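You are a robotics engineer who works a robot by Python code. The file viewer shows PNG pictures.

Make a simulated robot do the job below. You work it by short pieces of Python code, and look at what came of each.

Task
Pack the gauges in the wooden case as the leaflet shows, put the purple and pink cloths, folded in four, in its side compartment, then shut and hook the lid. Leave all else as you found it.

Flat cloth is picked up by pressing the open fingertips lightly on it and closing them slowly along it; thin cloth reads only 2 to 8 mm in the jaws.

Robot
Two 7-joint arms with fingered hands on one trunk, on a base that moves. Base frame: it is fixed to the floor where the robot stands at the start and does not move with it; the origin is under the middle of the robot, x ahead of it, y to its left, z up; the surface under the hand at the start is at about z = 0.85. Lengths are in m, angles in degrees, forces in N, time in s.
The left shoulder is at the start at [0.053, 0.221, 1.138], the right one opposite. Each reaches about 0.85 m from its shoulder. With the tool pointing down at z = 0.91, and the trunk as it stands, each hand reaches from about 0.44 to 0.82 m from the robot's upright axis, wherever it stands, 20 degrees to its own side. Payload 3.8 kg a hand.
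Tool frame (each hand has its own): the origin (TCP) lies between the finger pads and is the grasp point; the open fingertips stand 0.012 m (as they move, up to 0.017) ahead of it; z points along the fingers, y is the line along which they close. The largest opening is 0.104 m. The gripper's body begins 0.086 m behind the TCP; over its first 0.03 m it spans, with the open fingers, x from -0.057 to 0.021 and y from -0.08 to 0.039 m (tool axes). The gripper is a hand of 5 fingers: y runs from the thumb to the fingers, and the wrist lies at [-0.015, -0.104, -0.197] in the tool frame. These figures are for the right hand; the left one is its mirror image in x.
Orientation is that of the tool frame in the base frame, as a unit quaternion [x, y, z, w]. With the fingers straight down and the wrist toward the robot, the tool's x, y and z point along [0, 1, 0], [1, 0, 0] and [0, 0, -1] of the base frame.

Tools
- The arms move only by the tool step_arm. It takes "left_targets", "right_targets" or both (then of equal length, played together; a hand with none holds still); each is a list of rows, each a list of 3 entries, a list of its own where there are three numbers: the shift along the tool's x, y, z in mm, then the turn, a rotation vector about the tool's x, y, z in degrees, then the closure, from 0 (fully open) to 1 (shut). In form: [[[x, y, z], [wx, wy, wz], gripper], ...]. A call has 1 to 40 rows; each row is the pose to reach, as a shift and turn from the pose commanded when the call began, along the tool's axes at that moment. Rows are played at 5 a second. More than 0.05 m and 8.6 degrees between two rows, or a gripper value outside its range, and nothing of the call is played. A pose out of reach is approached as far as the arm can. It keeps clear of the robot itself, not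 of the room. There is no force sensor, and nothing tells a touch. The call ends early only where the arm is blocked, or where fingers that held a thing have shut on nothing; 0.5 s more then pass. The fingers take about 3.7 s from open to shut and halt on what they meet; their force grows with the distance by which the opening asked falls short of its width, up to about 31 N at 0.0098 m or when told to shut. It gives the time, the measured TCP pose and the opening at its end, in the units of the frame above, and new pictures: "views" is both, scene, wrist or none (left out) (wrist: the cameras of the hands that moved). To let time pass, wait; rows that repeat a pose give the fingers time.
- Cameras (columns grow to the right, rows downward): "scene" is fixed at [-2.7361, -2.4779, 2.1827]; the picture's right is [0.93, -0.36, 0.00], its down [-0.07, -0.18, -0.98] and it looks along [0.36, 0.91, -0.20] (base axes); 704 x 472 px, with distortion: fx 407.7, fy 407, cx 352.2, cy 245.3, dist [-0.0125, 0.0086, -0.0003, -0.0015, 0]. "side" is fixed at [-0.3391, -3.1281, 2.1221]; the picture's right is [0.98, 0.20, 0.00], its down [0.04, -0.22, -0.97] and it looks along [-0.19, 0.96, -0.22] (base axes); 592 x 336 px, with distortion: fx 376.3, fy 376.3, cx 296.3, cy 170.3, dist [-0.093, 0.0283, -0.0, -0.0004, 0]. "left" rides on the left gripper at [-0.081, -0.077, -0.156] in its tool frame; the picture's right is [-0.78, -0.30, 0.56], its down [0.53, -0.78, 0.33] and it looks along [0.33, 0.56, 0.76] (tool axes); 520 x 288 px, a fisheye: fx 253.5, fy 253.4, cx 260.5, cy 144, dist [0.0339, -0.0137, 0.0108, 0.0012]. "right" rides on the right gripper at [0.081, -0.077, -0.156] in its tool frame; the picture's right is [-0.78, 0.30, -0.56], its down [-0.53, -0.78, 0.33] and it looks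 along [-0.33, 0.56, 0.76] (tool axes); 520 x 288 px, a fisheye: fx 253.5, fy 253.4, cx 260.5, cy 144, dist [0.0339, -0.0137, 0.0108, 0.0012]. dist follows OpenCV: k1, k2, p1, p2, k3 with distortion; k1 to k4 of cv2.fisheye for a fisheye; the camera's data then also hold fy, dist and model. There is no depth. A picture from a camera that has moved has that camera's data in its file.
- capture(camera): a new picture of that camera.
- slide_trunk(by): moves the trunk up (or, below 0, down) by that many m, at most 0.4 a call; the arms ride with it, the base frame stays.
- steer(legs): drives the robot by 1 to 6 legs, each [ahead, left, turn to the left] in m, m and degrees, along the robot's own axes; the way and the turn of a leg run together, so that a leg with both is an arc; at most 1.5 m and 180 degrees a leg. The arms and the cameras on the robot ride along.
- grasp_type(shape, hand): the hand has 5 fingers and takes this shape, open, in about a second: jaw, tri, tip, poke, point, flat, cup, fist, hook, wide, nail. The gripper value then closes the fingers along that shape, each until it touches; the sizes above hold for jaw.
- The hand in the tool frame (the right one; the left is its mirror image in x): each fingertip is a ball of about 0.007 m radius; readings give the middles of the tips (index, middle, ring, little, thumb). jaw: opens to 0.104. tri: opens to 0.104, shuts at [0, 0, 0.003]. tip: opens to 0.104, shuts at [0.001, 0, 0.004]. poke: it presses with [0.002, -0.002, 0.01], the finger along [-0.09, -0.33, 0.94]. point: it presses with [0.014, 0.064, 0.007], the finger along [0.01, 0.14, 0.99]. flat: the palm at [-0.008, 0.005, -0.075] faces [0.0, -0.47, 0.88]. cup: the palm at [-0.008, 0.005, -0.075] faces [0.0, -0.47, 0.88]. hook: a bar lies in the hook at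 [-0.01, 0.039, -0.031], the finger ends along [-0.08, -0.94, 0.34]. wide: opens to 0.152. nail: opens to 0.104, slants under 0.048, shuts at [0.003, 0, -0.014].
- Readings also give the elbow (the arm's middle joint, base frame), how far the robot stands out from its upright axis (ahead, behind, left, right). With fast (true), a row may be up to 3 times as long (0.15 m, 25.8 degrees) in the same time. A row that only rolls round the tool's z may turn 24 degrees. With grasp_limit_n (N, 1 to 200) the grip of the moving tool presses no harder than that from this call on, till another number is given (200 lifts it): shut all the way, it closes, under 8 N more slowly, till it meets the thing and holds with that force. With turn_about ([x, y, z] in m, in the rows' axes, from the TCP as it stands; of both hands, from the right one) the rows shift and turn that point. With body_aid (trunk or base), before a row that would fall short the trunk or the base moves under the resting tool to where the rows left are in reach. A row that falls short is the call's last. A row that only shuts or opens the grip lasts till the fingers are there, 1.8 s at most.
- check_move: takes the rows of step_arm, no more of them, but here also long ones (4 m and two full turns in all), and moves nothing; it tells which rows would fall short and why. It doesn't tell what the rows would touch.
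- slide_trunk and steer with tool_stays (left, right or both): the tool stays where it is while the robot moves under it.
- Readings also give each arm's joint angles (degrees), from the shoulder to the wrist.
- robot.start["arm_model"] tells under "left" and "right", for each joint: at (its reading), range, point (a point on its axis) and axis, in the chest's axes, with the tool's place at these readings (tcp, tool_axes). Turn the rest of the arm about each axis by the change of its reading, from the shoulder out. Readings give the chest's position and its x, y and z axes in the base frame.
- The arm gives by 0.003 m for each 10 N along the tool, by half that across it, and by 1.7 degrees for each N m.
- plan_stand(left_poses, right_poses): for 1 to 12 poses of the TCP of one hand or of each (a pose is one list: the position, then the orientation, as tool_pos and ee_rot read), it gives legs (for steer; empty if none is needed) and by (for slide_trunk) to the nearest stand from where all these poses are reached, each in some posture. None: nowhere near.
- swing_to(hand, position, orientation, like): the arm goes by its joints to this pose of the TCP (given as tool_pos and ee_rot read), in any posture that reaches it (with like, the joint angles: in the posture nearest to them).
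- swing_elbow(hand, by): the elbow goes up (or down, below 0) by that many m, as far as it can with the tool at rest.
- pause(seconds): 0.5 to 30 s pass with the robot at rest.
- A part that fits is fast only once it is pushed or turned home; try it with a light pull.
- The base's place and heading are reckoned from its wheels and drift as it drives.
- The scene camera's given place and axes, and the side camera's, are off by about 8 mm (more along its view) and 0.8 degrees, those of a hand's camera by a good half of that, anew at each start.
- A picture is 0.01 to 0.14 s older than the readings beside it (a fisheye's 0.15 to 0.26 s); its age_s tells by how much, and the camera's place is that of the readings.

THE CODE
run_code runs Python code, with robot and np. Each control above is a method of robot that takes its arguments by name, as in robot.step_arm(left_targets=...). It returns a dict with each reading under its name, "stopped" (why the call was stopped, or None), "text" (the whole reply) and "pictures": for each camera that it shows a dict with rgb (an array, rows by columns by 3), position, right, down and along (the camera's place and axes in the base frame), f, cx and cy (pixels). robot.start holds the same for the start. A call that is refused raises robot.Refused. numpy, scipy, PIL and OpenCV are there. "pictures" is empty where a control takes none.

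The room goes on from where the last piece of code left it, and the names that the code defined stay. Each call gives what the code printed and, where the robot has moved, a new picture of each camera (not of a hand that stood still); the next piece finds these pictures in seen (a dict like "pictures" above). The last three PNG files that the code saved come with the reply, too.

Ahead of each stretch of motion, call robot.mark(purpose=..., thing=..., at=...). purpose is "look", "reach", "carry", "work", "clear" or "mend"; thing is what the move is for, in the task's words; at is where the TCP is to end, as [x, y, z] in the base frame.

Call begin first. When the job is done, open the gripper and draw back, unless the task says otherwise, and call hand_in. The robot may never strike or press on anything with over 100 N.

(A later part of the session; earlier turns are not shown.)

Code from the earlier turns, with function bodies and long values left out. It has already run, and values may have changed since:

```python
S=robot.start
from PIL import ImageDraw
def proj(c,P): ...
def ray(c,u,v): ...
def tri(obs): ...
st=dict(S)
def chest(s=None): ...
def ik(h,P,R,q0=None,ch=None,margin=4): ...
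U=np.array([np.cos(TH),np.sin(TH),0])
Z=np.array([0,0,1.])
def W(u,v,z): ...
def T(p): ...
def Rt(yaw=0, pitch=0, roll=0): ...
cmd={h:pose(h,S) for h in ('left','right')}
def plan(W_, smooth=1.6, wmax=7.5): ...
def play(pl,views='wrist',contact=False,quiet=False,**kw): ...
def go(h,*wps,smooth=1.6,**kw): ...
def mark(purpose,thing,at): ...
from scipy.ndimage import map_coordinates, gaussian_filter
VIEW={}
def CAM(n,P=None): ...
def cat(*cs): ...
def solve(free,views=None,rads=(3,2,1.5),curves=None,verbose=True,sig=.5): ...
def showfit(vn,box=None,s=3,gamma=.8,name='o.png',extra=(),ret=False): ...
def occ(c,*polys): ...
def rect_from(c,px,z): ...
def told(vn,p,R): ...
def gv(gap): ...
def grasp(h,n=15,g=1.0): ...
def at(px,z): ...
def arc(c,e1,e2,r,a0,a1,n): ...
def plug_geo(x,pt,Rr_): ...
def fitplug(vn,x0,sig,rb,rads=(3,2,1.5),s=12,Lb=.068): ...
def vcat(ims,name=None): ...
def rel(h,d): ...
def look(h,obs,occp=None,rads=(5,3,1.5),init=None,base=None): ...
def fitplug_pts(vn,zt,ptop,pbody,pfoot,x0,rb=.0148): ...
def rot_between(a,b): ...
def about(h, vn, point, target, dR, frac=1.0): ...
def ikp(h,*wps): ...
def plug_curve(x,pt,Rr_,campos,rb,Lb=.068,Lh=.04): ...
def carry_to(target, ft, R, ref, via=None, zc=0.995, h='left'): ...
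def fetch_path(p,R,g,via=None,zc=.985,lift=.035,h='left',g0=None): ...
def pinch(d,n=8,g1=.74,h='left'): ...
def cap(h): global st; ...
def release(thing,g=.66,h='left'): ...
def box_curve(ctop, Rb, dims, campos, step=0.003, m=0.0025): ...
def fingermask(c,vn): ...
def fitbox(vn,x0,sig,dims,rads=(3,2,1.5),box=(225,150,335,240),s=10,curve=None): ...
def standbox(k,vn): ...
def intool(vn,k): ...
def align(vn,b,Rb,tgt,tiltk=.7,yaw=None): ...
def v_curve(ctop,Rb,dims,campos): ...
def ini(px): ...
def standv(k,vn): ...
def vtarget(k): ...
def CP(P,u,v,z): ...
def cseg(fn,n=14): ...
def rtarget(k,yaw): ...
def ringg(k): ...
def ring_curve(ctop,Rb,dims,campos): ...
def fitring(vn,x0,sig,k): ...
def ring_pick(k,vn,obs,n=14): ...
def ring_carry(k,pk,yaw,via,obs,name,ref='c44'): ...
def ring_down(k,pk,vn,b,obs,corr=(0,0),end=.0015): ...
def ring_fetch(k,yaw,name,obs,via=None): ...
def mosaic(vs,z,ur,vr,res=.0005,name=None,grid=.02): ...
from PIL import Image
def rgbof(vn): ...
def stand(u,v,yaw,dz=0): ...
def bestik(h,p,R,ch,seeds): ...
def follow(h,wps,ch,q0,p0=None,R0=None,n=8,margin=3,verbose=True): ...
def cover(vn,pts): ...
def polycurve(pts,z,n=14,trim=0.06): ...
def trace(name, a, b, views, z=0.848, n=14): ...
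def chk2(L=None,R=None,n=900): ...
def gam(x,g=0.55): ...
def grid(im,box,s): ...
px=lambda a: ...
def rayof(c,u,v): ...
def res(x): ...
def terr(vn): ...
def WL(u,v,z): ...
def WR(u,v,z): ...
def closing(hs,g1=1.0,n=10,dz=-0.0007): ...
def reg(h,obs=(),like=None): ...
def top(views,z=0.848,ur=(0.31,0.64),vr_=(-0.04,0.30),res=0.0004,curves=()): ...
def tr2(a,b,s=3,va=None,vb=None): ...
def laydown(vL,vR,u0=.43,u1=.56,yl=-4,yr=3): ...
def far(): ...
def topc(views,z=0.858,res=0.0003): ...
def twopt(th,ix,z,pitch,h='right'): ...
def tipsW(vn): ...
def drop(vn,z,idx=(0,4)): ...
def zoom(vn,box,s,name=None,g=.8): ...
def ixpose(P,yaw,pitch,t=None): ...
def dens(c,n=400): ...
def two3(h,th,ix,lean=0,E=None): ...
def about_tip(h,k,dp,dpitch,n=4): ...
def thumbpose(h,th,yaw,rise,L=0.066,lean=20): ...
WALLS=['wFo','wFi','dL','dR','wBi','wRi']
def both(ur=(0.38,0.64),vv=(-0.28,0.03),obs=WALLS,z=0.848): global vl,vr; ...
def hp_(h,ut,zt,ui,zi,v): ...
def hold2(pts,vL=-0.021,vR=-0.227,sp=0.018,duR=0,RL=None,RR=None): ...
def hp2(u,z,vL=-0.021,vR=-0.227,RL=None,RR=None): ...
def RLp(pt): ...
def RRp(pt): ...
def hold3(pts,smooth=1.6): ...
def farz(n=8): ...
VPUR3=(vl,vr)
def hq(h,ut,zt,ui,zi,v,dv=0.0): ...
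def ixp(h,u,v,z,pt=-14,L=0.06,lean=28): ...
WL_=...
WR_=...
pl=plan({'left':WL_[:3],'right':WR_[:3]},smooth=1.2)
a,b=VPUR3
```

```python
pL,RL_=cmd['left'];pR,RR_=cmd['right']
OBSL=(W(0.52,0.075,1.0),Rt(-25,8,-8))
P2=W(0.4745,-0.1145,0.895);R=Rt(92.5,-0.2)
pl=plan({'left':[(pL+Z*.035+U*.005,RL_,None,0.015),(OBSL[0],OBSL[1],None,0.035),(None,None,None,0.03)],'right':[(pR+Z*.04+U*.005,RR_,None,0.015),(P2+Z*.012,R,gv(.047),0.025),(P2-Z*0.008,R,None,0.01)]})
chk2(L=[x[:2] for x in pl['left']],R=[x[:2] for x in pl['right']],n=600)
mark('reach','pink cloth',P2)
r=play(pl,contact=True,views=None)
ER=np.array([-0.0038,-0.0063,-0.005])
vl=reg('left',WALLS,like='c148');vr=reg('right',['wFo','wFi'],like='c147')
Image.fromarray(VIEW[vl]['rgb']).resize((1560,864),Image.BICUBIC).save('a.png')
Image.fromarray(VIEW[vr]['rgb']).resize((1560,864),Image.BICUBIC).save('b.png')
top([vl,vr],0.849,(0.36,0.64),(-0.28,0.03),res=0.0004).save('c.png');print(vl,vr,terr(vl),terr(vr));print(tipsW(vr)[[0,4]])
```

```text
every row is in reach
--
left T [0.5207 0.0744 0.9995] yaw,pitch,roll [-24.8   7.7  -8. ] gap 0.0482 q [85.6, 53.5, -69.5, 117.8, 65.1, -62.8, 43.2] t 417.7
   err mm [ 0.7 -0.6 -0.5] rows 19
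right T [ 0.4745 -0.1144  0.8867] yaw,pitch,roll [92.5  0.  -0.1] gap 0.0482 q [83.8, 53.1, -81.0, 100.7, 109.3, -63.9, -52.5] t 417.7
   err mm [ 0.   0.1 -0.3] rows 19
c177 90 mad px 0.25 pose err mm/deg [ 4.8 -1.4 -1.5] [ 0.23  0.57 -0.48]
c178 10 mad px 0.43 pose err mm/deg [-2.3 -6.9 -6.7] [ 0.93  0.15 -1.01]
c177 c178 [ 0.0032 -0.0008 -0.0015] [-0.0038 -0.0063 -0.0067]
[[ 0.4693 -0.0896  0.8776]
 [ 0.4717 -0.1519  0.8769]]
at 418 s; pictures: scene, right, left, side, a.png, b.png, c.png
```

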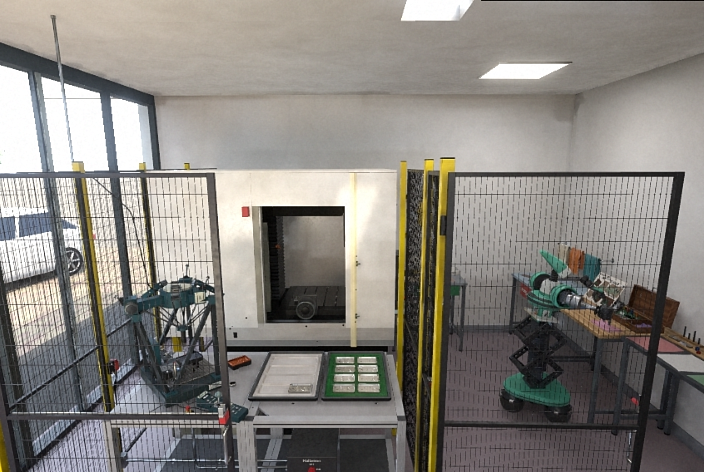

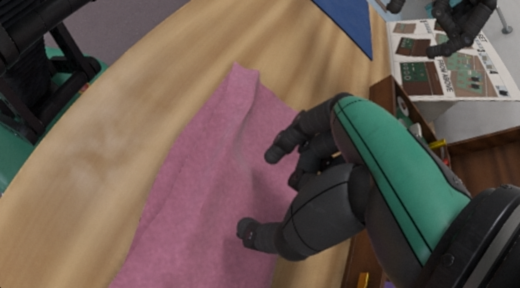

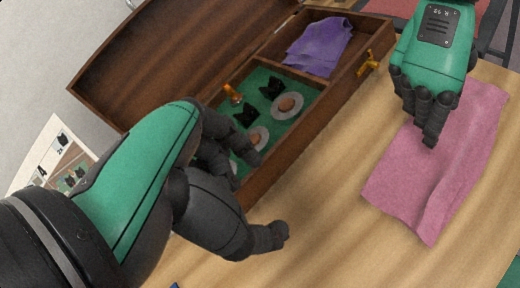

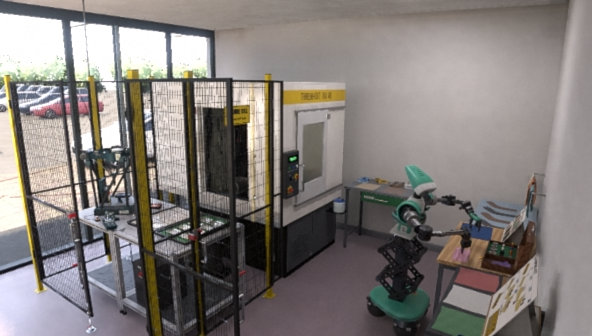

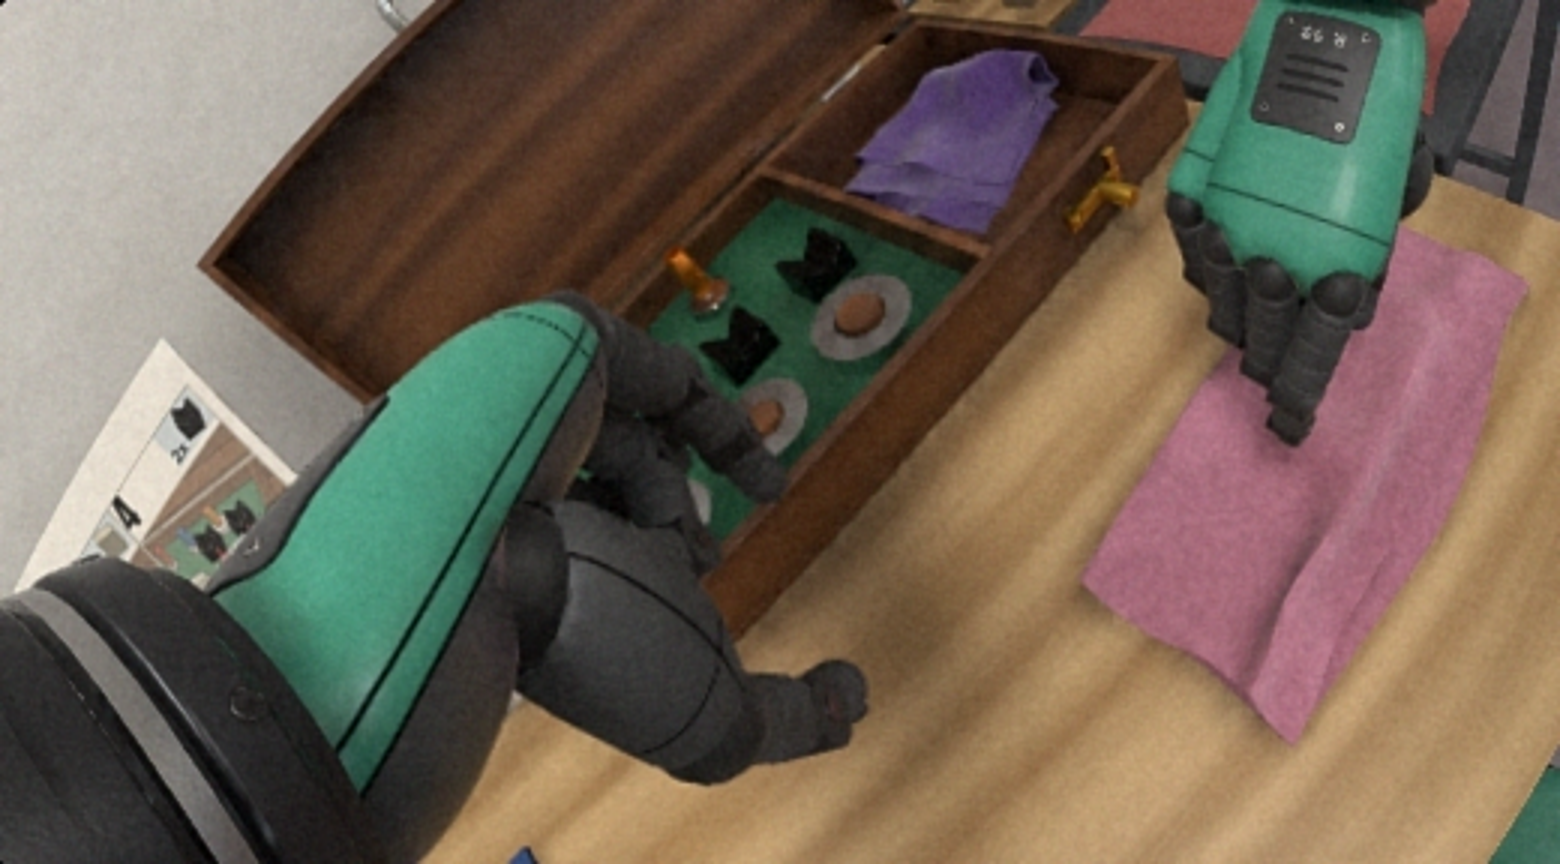

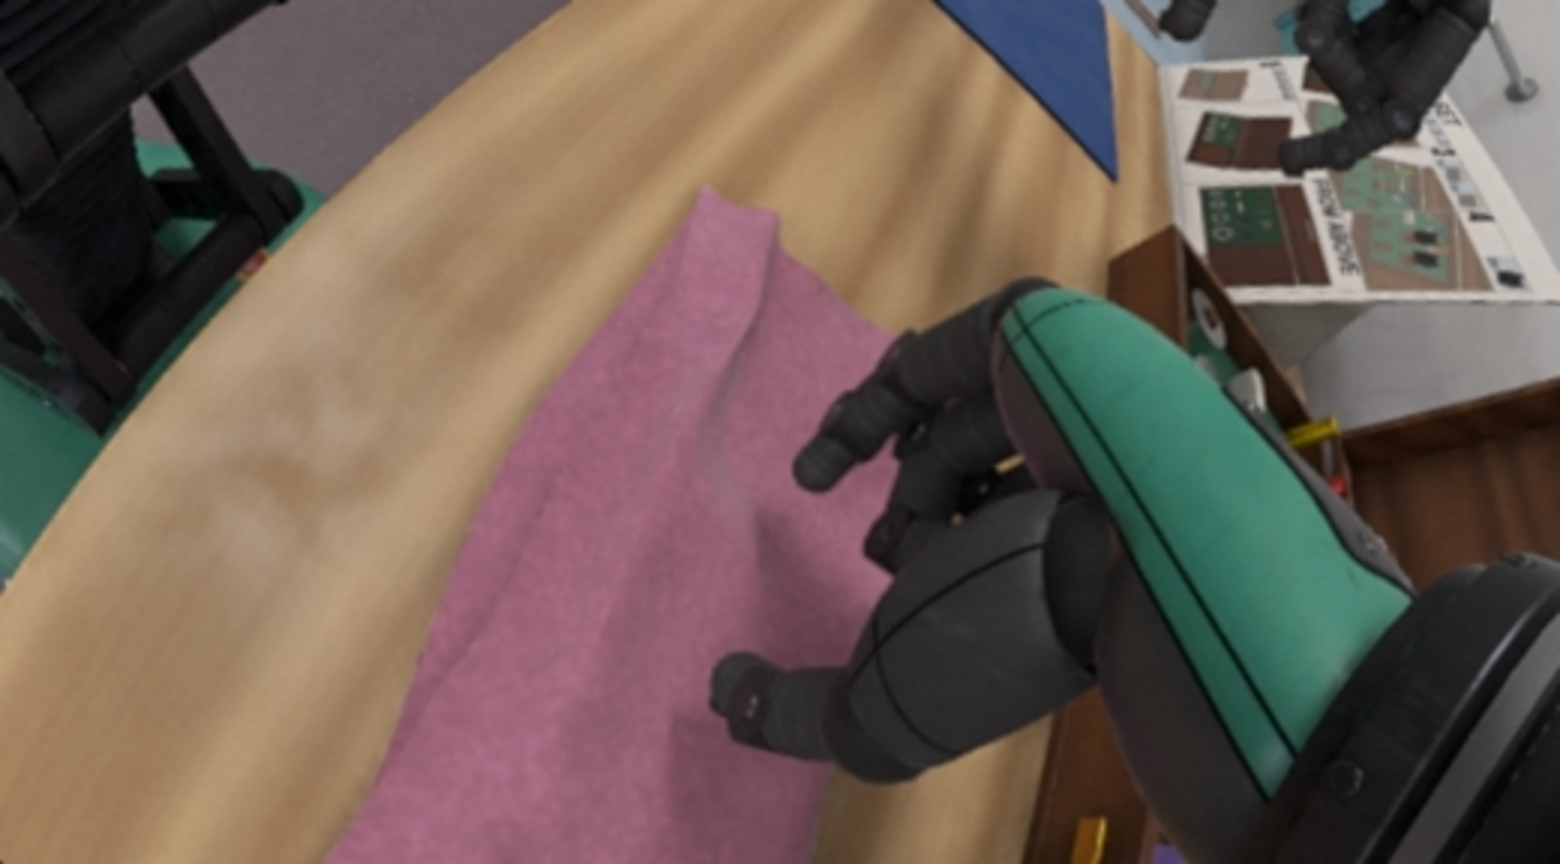

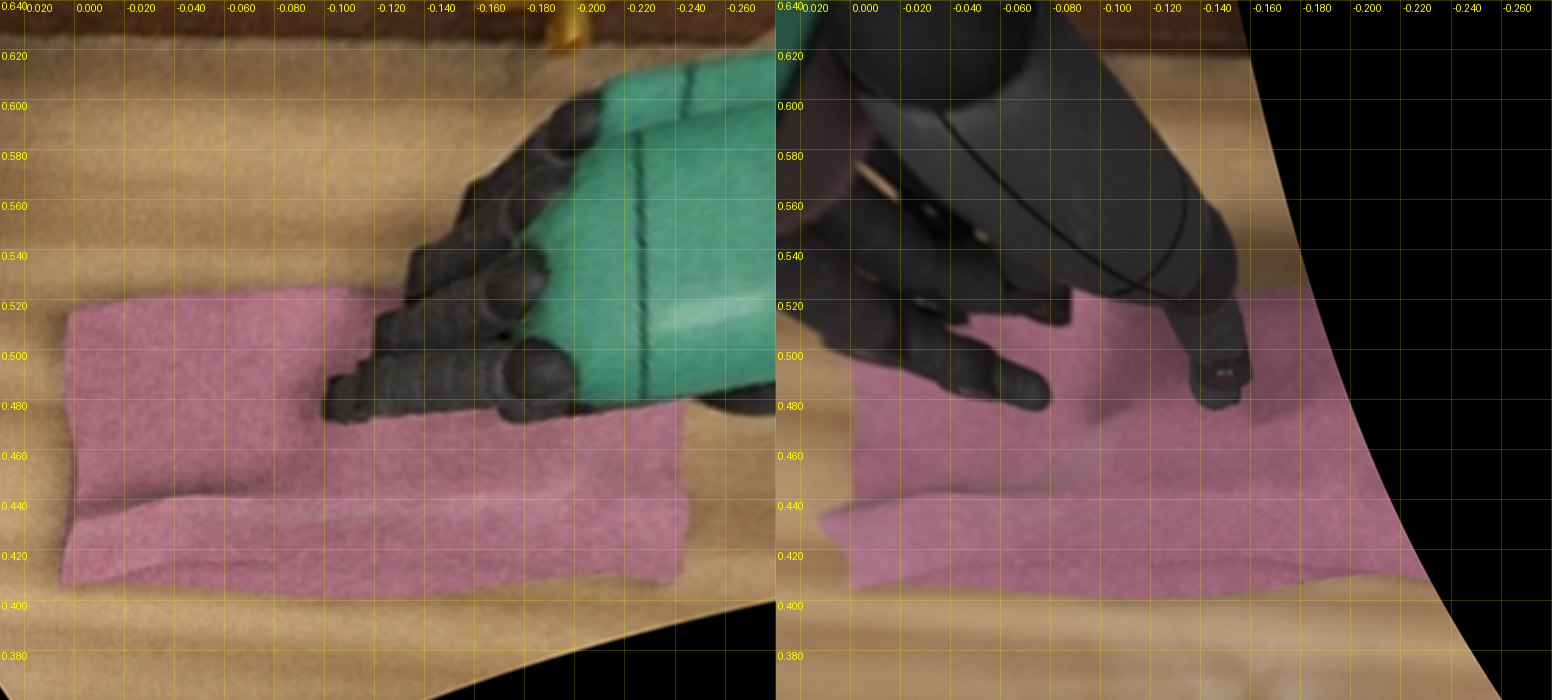

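```python
P=W(0.4745,-0.1148,0.8603)
mark('reach','pink cloth',P)
r=go('right',(P+Z*0.01,R,None,0.008),(P,R,None,0.004),contact=True,views=None)
mark('work','pink cloth',P)
r=play({'right':[(P,R,1.0),(P,R,1.0)]},contact=True,views=None,grasp_limit_n=12)
def both2(ur=(0.36,0.64),vv=(-0.28,0.03),z=0.849,oL=WALLS,oR=[]):
    global vl,vr
    vl=reg('left',oL,like=vl);vr=reg('right',oR,like=vr)
    Image.fromarray(VIEW[vl]['rgb']).resize((1560,864),Image.BICUBIC).save('a.png')
    Image.fromarray(VIEW[vr]['rgb']).resize((1560,864),Image.BICUBIC).save('b.png')
    top([vl,vr],z,ur,vv,res=0.0004).save('c.png');print(vl,vr,terr(vl),terr(vr));print(tipsW(vr)[[0,4]])
both2()
```

```text
right T [ 0.4742 -0.1137  0.8632] yaw,pitch,roll [92.4  0.1 -0.5] gap 0.047 q [81.2, 52.6, -81.6, 99.7, 107.9, -61.8, -54.1] t 419.6
   err mm [-0.3  1.1  2.9] rows 7
right T [ 0.4746 -0.1141  0.864 ] yaw,pitch,roll [92.4 -0.1 -0.4] gap 0.0 q [81.3, 52.6, -81.6, 99.8, 107.8, -61.9, -53.9] t 422.5
   err mm [0.1 0.7 3.7] rows 2
c179 88 mad px 0.19 pose err mm/deg [ 5.4 -0.8 -1.9] [ 0.22  0.7  -0.57]
c179 c180 [ 0.0038 -0.0002 -0.0019] [-0.0038 -0.0063 -0.0067]
[[ 0.4676 -0.1186  0.8532]
 [ 0.4716 -0.134   0.8538]]
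at 423 s; pictures: scene, right, side, a.png, b.png, c.png
```

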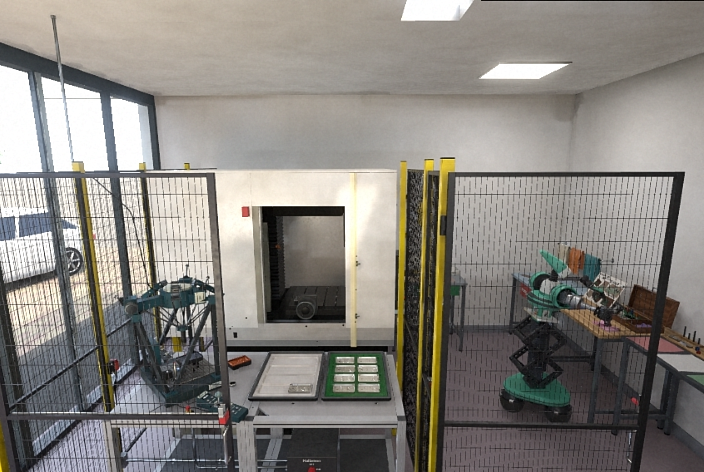

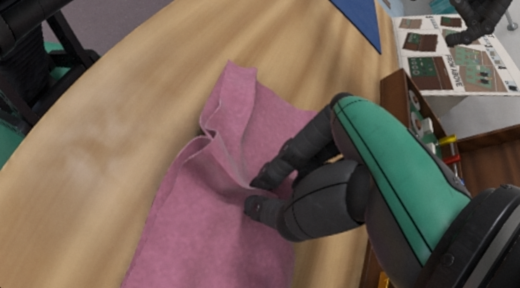

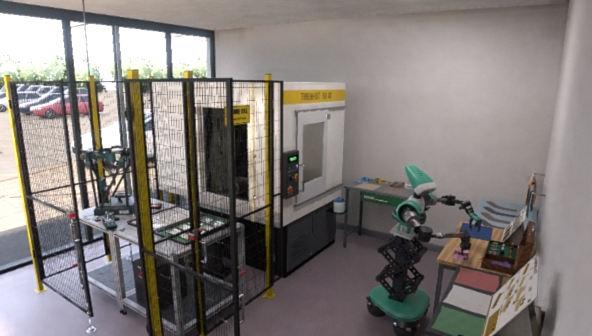

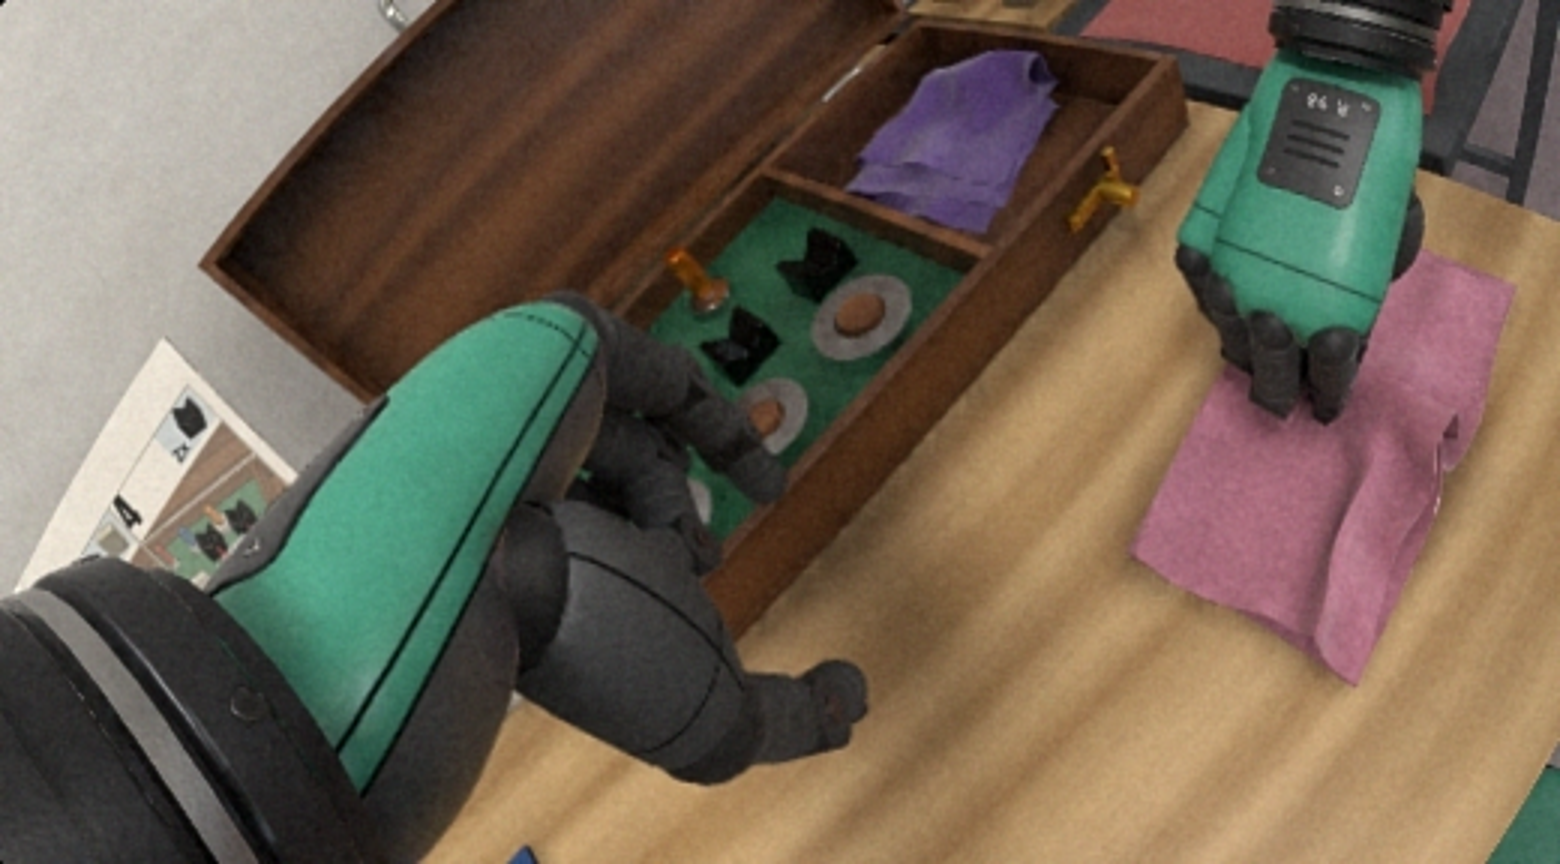

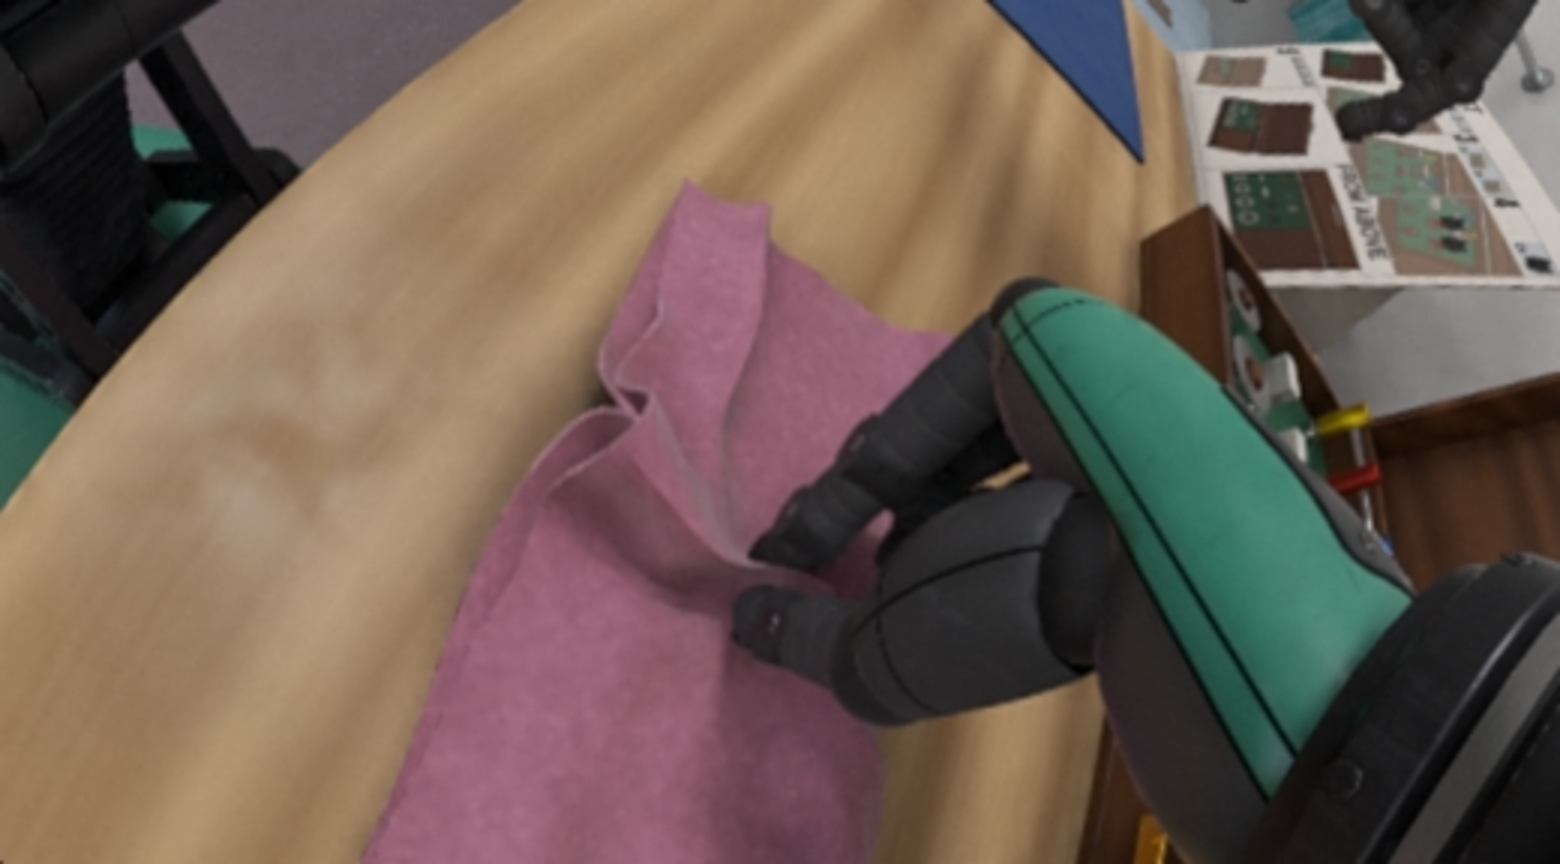

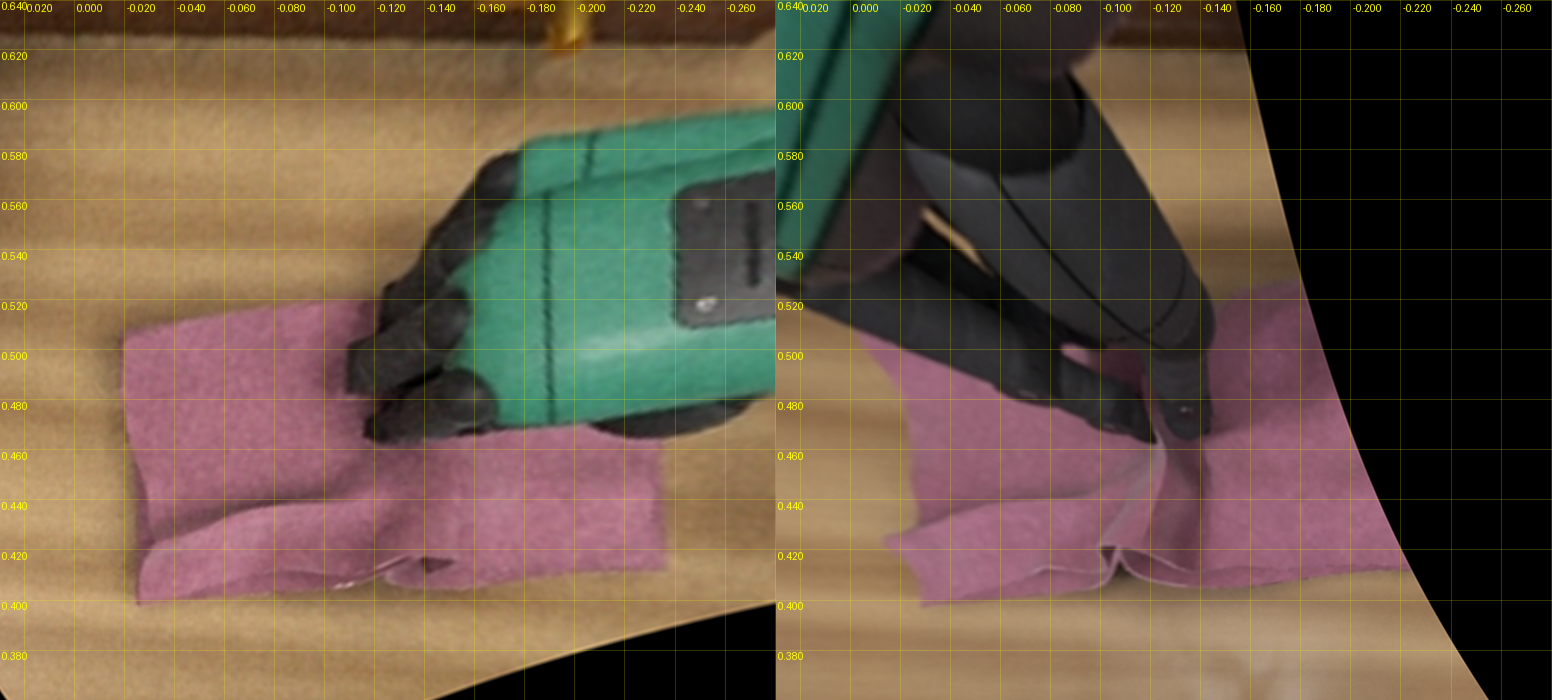

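```python
wp=[(P+Z*0.06,R,1.0,0.015),(WR(0.50,-0.15,1.0),R,1.0,0.025),(WR(0.60,-0.25,1.04),Rt(90,0),1.0,0.025),(WR(0.70,-0.30,1.035),Rt(90,0),1.0,0.02)]
rest=[(WR(0.715,-0.305,0.985),Rt(90,0)),(WR(0.72,-0.25,0.95),Rt(90,0)),(WR(0.72,-0.128,0.888),Rt(90,-5))]
chk2(R=[x[:2] for x in wp]+rest,n=700);ikp('right',*([x[:2] for x in wp]+rest))
ikp('right',*([x[:2] for x in wp]+rest[:1]))
```

```text
right hand would fall short: row 4, 5, 6, 7 (row 4: the arm is stretched; short by 0.072 m and 0.0 degrees; no clear posture reaches the last pose from here; it does with the base 0.1 m ahead and 0.0 to the left and the trunk moved by -0.15; with body_aid the robot looks for a place from which the rows are in reach)
--
rows 19 worst 35.41 q [ 93.   5. -79.  11. 110. -75. -87.]
rows 14 worst 36.96 q [101.  21. -76.  11. 112. -89. -97.]
at 423 s; pictures: scene, side
```

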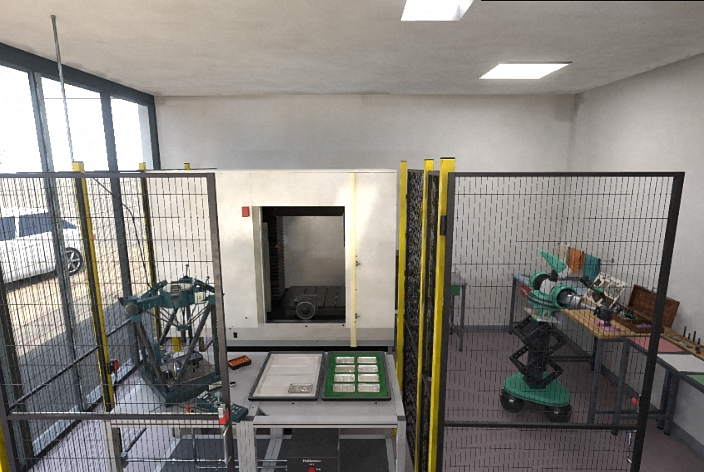

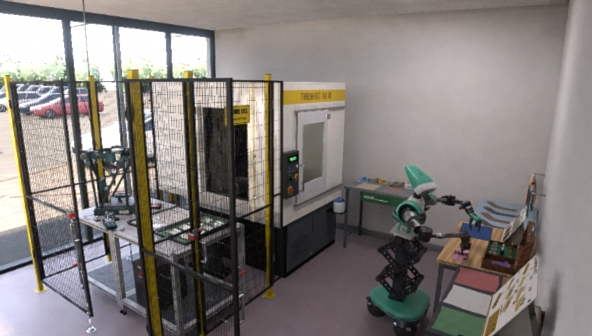

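```python
A_=np.mean([robot.capture(camera='side')['pictures']['side']['rgb'].astype(float) for i in range(6)],0)
Image.fromarray(A_[160:336,360:560].astype(np.uint8)).resize((1200,1056),Image.BICUBIC).save('f.png')
print(chest(S),chest(st))
def reach(h,poses,ch,q0=None):
    q=q0 if q0 is not None else st[h+'_joint angles'];out=[]
    for p,R in poses:
        q,e,ea=ik(h,p,R,q,ch=ch);out.append((round(e,1),q.round().astype(int).tolist()))
    return out
poses=[(WR(0.60,-0.25,1.04),Rt(90,0)),(WR(0.70,-0.30,1.035),Rt(90,0))]+rest
for ub,vb,yw,dz in [(0.004,0,0,0),(0.06,0,0,0),(0.085,0,0,0),(0.085,0,0,0.06),(0.10,0,0,0),(0.085,0,10,0),(0.10,0.03,10,0)]:
    print(ub,vb,yw,dz,[(e,q[3]) for e,q in reach('right',poses,stand(ub,vb,yw,dz))])
```

```text
(array([ 0.0139, -0.0002,  1.1434]), array([[ 0.9885, -0.0001,  0.1512],
       [ 0.0001,  1.    , -0.0001],
       [-0.1512,  0.0001,  0.9885]])) (array([ 0.013 , -0.0059,  1.1472]), array([[ 0.9238,  0.3577,  0.1367],
       [-0.3538,  0.9338, -0.0523],
       [-0.1463, -0.0001,  0.9892]]))
0.004 0 0 0 [(np.float64(0.0), 53), (np.float64(29.7), 11), (np.float64(33.8), 11), (np.float64(29.7), 11), (np.float64(25.4), 11)]
0.06 0 0 0 [(np.float64(0.0), 75), (np.float64(5.5), 11), (np.float64(9.9), 11), (np.float64(5.3), 11), (np.float64(0.4), 11)]
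0.085 0 0 0 [(np.float64(0.0), 83), (np.float64(0.0), 33), (np.float64(0.0), 21), (np.float64(0.0), 34), (np.float64(0.0), 43)]
0.085 0 0 0.06 [(np.float64(0.0), 86), (np.float64(0.0), 39), (np.float64(0.0), 24), (np.float64(0.0), 33), (np.float64(0.0), 38)]
0.1 0 0 0 [(np.float64(0.0), 87), (np.float64(0.0), 44), (np.float64(0.0), 37), (np.float64(0.0), 45), (np.float64(0.0), 52)]
0.085 0 10 0 [(np.float64(0.0), 93), (np.float64(0.0), 54), (np.float64(0.0), 49), (np.float64(0.0), 56), (np.float64(0.0), 63)]
0.1 0.03 10 0 [(np.float64(0.0), 94), (np.float64(0.0), 56), (np.float64(0.0), 51), (np.float64(0.0), 59), (np.float64(0.0), 69)]
at 423 s; pictures: f.png
```

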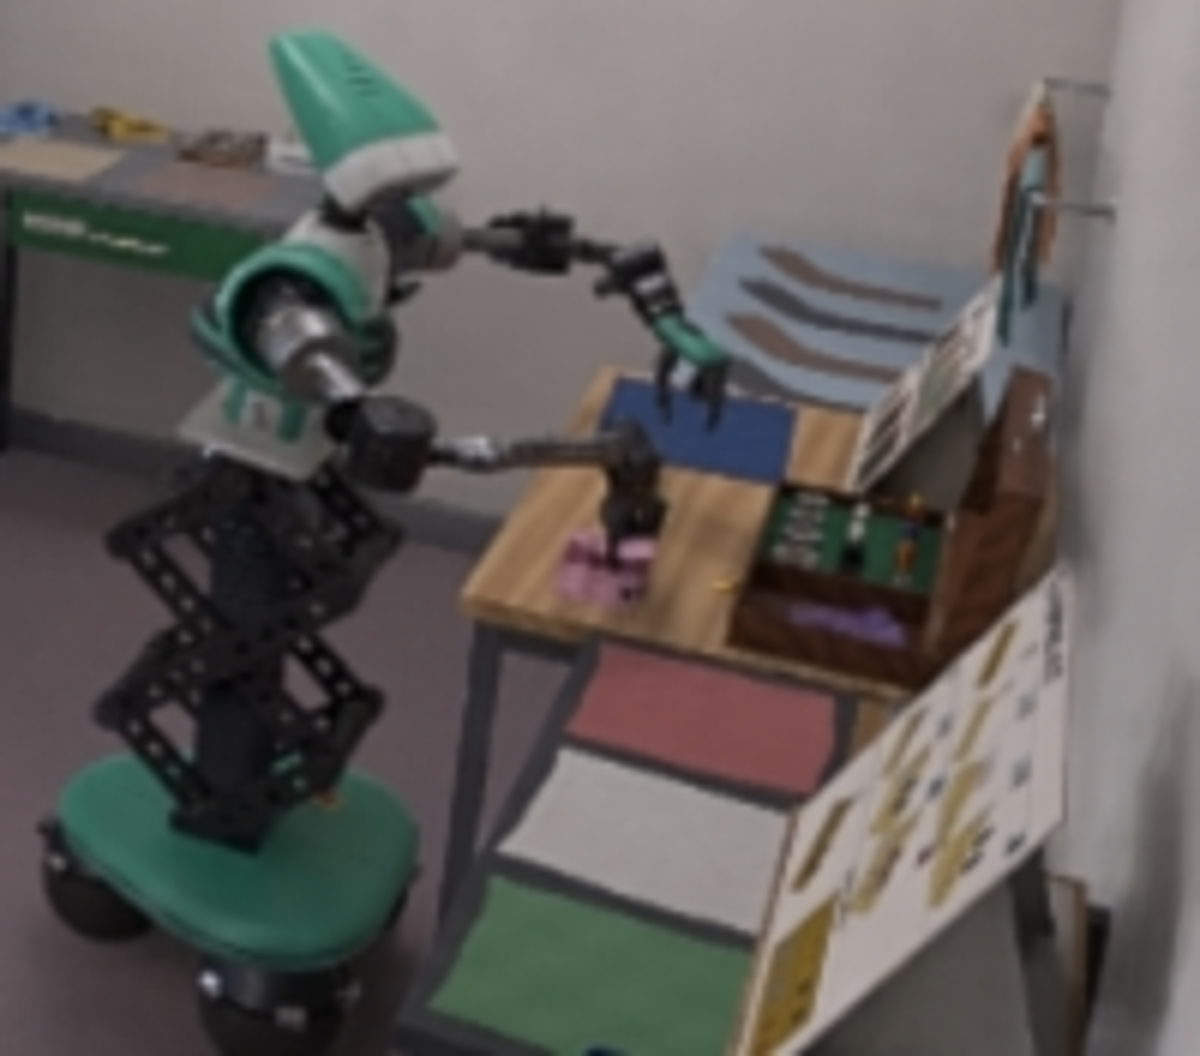

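```python
sdc=robot.capture(camera='side')['pictures']['side']
for px in [(426.7,250),(378,250),(437.5,259.7),(423.5,277)]:
    rr=ray(sdc,*px);o=T(sdc['position']);d=T(sdc['position']+rr)-o
    print(px,[np.round(o+d*(vv_-o[1])/d[1],3) for vv_ in (-0.293,-0.08,0.0)])
H0=W(0.92,-0.037,1.14);PIN0=W(0.885,-0.15,1.125)
lst=[]
for vn in VIEW:
    try: c=CAM(vn)
    except Exception: continue
    a=proj(c,H0);b=proj(c,PIN0)
    ok=lambda a,P_:(P_-c['position'])@np.array(c['along'])>0.05 and 8<a[0]<512 and 8<a[1]<280
    if ok(a,H0) or ok(b,PIN0): lst.append(vn);print(vn,VIEW[vn].get('hand'),np.round(T(c['position']),2),np.round(a),np.round(b))
```

```text
(426.7, 250) [array([ 0.244, -0.293,  0.897]), array([ 0.201, -0.08 ,  0.802]), array([0.184, 0.   , 0.767])]
(378, 250) [array([-0.143, -0.293,  0.805]), array([-0.217, -0.08 ,  0.703]), array([-0.244, -0.   ,  0.665])]
(437.5, 259.7) [array([ 0.331, -0.293,  0.838]), array([ 0.294, -0.08 ,  0.738]), array([0.281, 0.   , 0.701])]
(423.5, 277) [array([ 0.24 , -0.293,  0.667]), array([ 0.196, -0.08 ,  0.554]), array([0.18 , 0.   , 0.512])]
c47 left [ 0.57 -0.02  1.07] [-32. 108.] [24. 16.]
c74 right [0.35 0.12 1.15] [409. -28.] [436.  23.]
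c89 left [ 0.36 -0.    1.18] [86. 42.] [127.  -4.]
c91 left [ 0.36 -0.    1.18] [86. 42.] [127.  -4.]
c93 left [ 0.36 -0.    1.18] [86. 42.] [127.  -4.]
c95 left [0.37 0.   1.18] [86. 41.] [127.  -4.]
c97 left [0.37 0.   1.18] [86. 42.] [127.  -4.]
c99 left [0.36 0.   1.18] [86. 42.] [127.  -4.]
c101 left [0.36 0.   1.18] [86. 42.] [127.  -4.]
c103 left [ 0.37 -0.    1.18] [86. 42.] [127.  -4.]
c105 left [0.37 0.   1.18] [86. 42.] [127.  -4.]
c107 left [0.37 0.   1.18] [86. 42.] [127.  -4.]
c110 left [0.37 0.   1.18] [86. 41.] [127.  -4.]
at 423 s; pictures: none, as the robot has not moved
```

```python
def avgview(vns):
    return np.mean([VIEW[v]['rgb'].astype(float) for v in vns],0)
def zoomim(im,box,s,g=.7):
    x0,y0,x1,y1=box;im=gaussian_filter(im[y0:y1,x0:x1].astype(float),(.35,.35,0))
    lo=np.percentile(im,.5);im=np.clip((im-lo)/(np.percentile(im,99.7)-lo),0,1)
    I=Image.fromarray((255*im**g).astype(np.uint8)).resize(((x1-x0)*s,(y1-y0)*s),Image.BICUBIC);d=ImageDraw.Draw(I)
    for x in range(int(np.ceil(x0/5))*5,x1,5): d.line([((x-x0+.5)*s,0),((x-x0+.5)*s,8)],fill='yellow');d.text(((x-x0+.5)*s+2,8),str(x),fill='yellow')
    for y in range(int(np.ceil(y0/5))*5,y1,5): d.line([(0,(y-y0+.5)*s),(8,(y-y0+.5)*s)],fill='yellow');d.text((10,(y-y0+.5)*s),str(y),fill='yellow')
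    return I
zoomim(avgview(['c95','c97','c99','c101']),(30,0,150,135),8).save('a.png')
ims=[Image.fromarray(VIEW[v]['rgb']).resize((780,432),Image.BICUBIC) for v in ['c47','c74','c78','c51','c125','c89']]
Image.fromarray(np.vstack([np.hstack([np.array(ims[i]),np.array(ims[i+1])]) for i in (0,2,4)])).save('b.png')
```

```text
at 423 s; pictures: a.png, b.png
```

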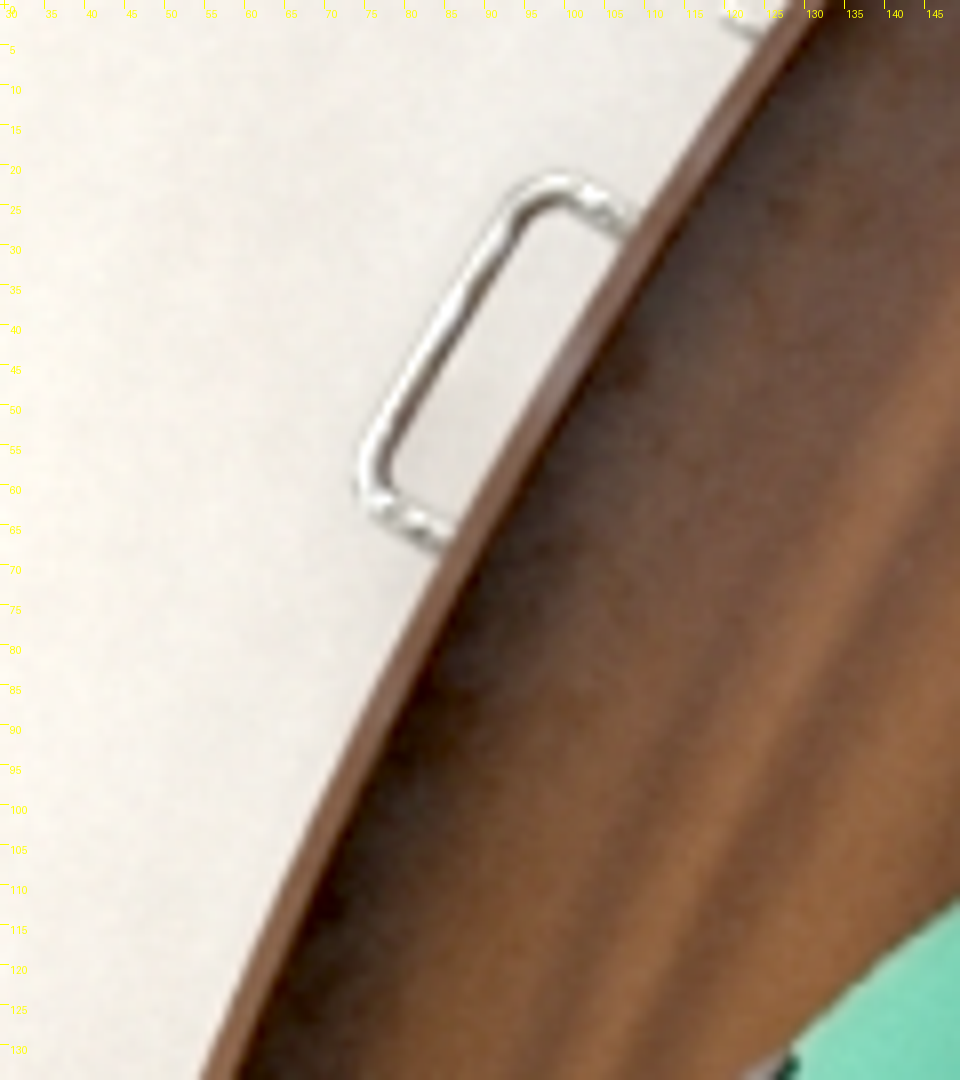

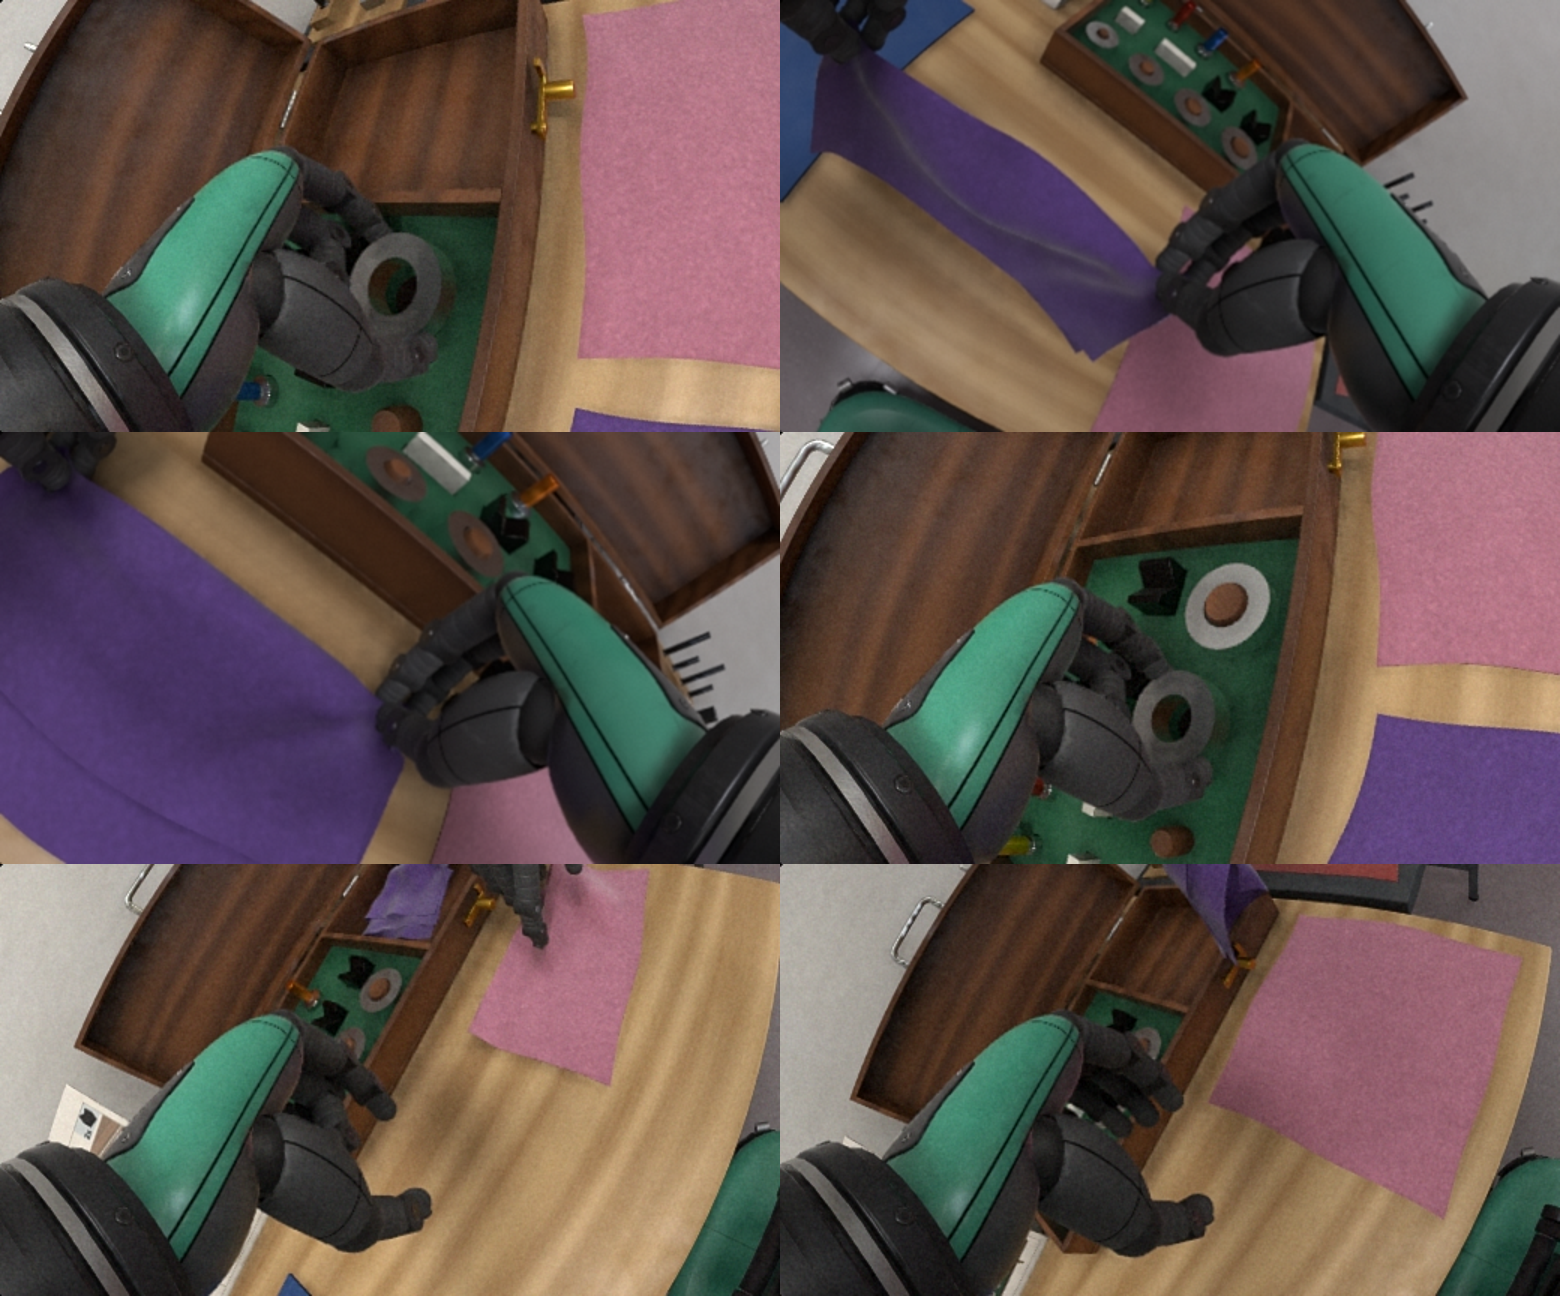

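```python
def t3(*obs):
    p,e=tri([(CAM(v),x,y) for v,x,y in obs]);return T(p),np.round(np.abs(np.array(e)).max(),1)
f3=lambda v,x,y:(v,x/3-.5,y/3-.5)
print('lid TL',t3(f3('c177',198,265),f3('c167',76,37),f3('c163',205,75),f3('c150',154,21),f3('c161',156,72),f3('c132',150,363)))
print('lid BL',t3(f3('c167',303,345),f3('c161',358,362),f3('c163',374,268),f3('c165',353,320)))
print('lid BR',t3(f3('c168',1027,197),f3('c162',960,256),f3('c164',1041,168),f3('c151',1062,165),f3('c161',1043,52),f3('c163',868,3)))
print('lid TR',t3(('c74',(1467-780)/1.5,99/1.5),('c78',779/1.5,(520-432)/1.5)))
print('bar R',t3(('c97',98.5,23),('c51',26.7,7.3)))
print('bar L',t3(('c97',76,60),('c125',85.3,24),f3('c132',254,75),f3('c177',385,8)))
print('pin',t3(('c47',27/1.5,47/1.5),('c74',(1431-780)/1.5,23/1.5),('c97',121,1.5)))
for v in ['c142','c144','c151','c153','c170','c172']: print(v,np.round(T(CAM(v)['position']),3))
def crop(v,P_,r=24,s=10):
    x,y=proj(CAM(v),P_);x=int(x);y=int(y);x0=max(0,min(520-2*r-10,x-r-5));y0=max(0,min(288-2*r,y-r))
    I=zoomim(VIEW[v]['rgb'],(x0,y0,x0+2*r+10,y0+2*r),s);ImageDraw.Draw(I).text((30,30),v,fill='white');return np.array(I)
HK=W(0.615,-0.165,0.885)
Image.fromarray(np.vstack([np.hstack([crop(v,HK,22,9) for v in vs]) for vs in (['c142','c144','c159'],['c151','c160','c172'])])).save('a.png')
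```

```text
lid TL (array([0.8999, 0.1941, 1.1098]), np.float64(2.9))
lid BL (array([0.8623, 0.1953, 0.8949]), np.float64(0.8))
lid BR (array([ 0.8465, -0.2708,  0.904 ]), np.float64(2.6))
lid TR (array([ 0.948 , -0.3013,  1.1185]), np.float64(7.5))
bar R (array([ 0.925 , -0.0843,  1.1355]), np.float64(2.3))
bar L (array([0.9087, 0.0045, 1.1372]), np.float64(3.9))
pin (array([ 0.9061, -0.14  ,  1.1265]), np.float64(1.7))
c142 [ 0.496 -0.019  1.039]
c144 [ 0.475 -0.023  1.023]
c151 [ 0.382 -0.177  1.054]
c153 [ 0.342 -0.208  1.016]
c170 [ 0.42  -0.211  1.049]
c172 [ 0.38  -0.205  1.033]
at 423 s; pictures: a.png
```

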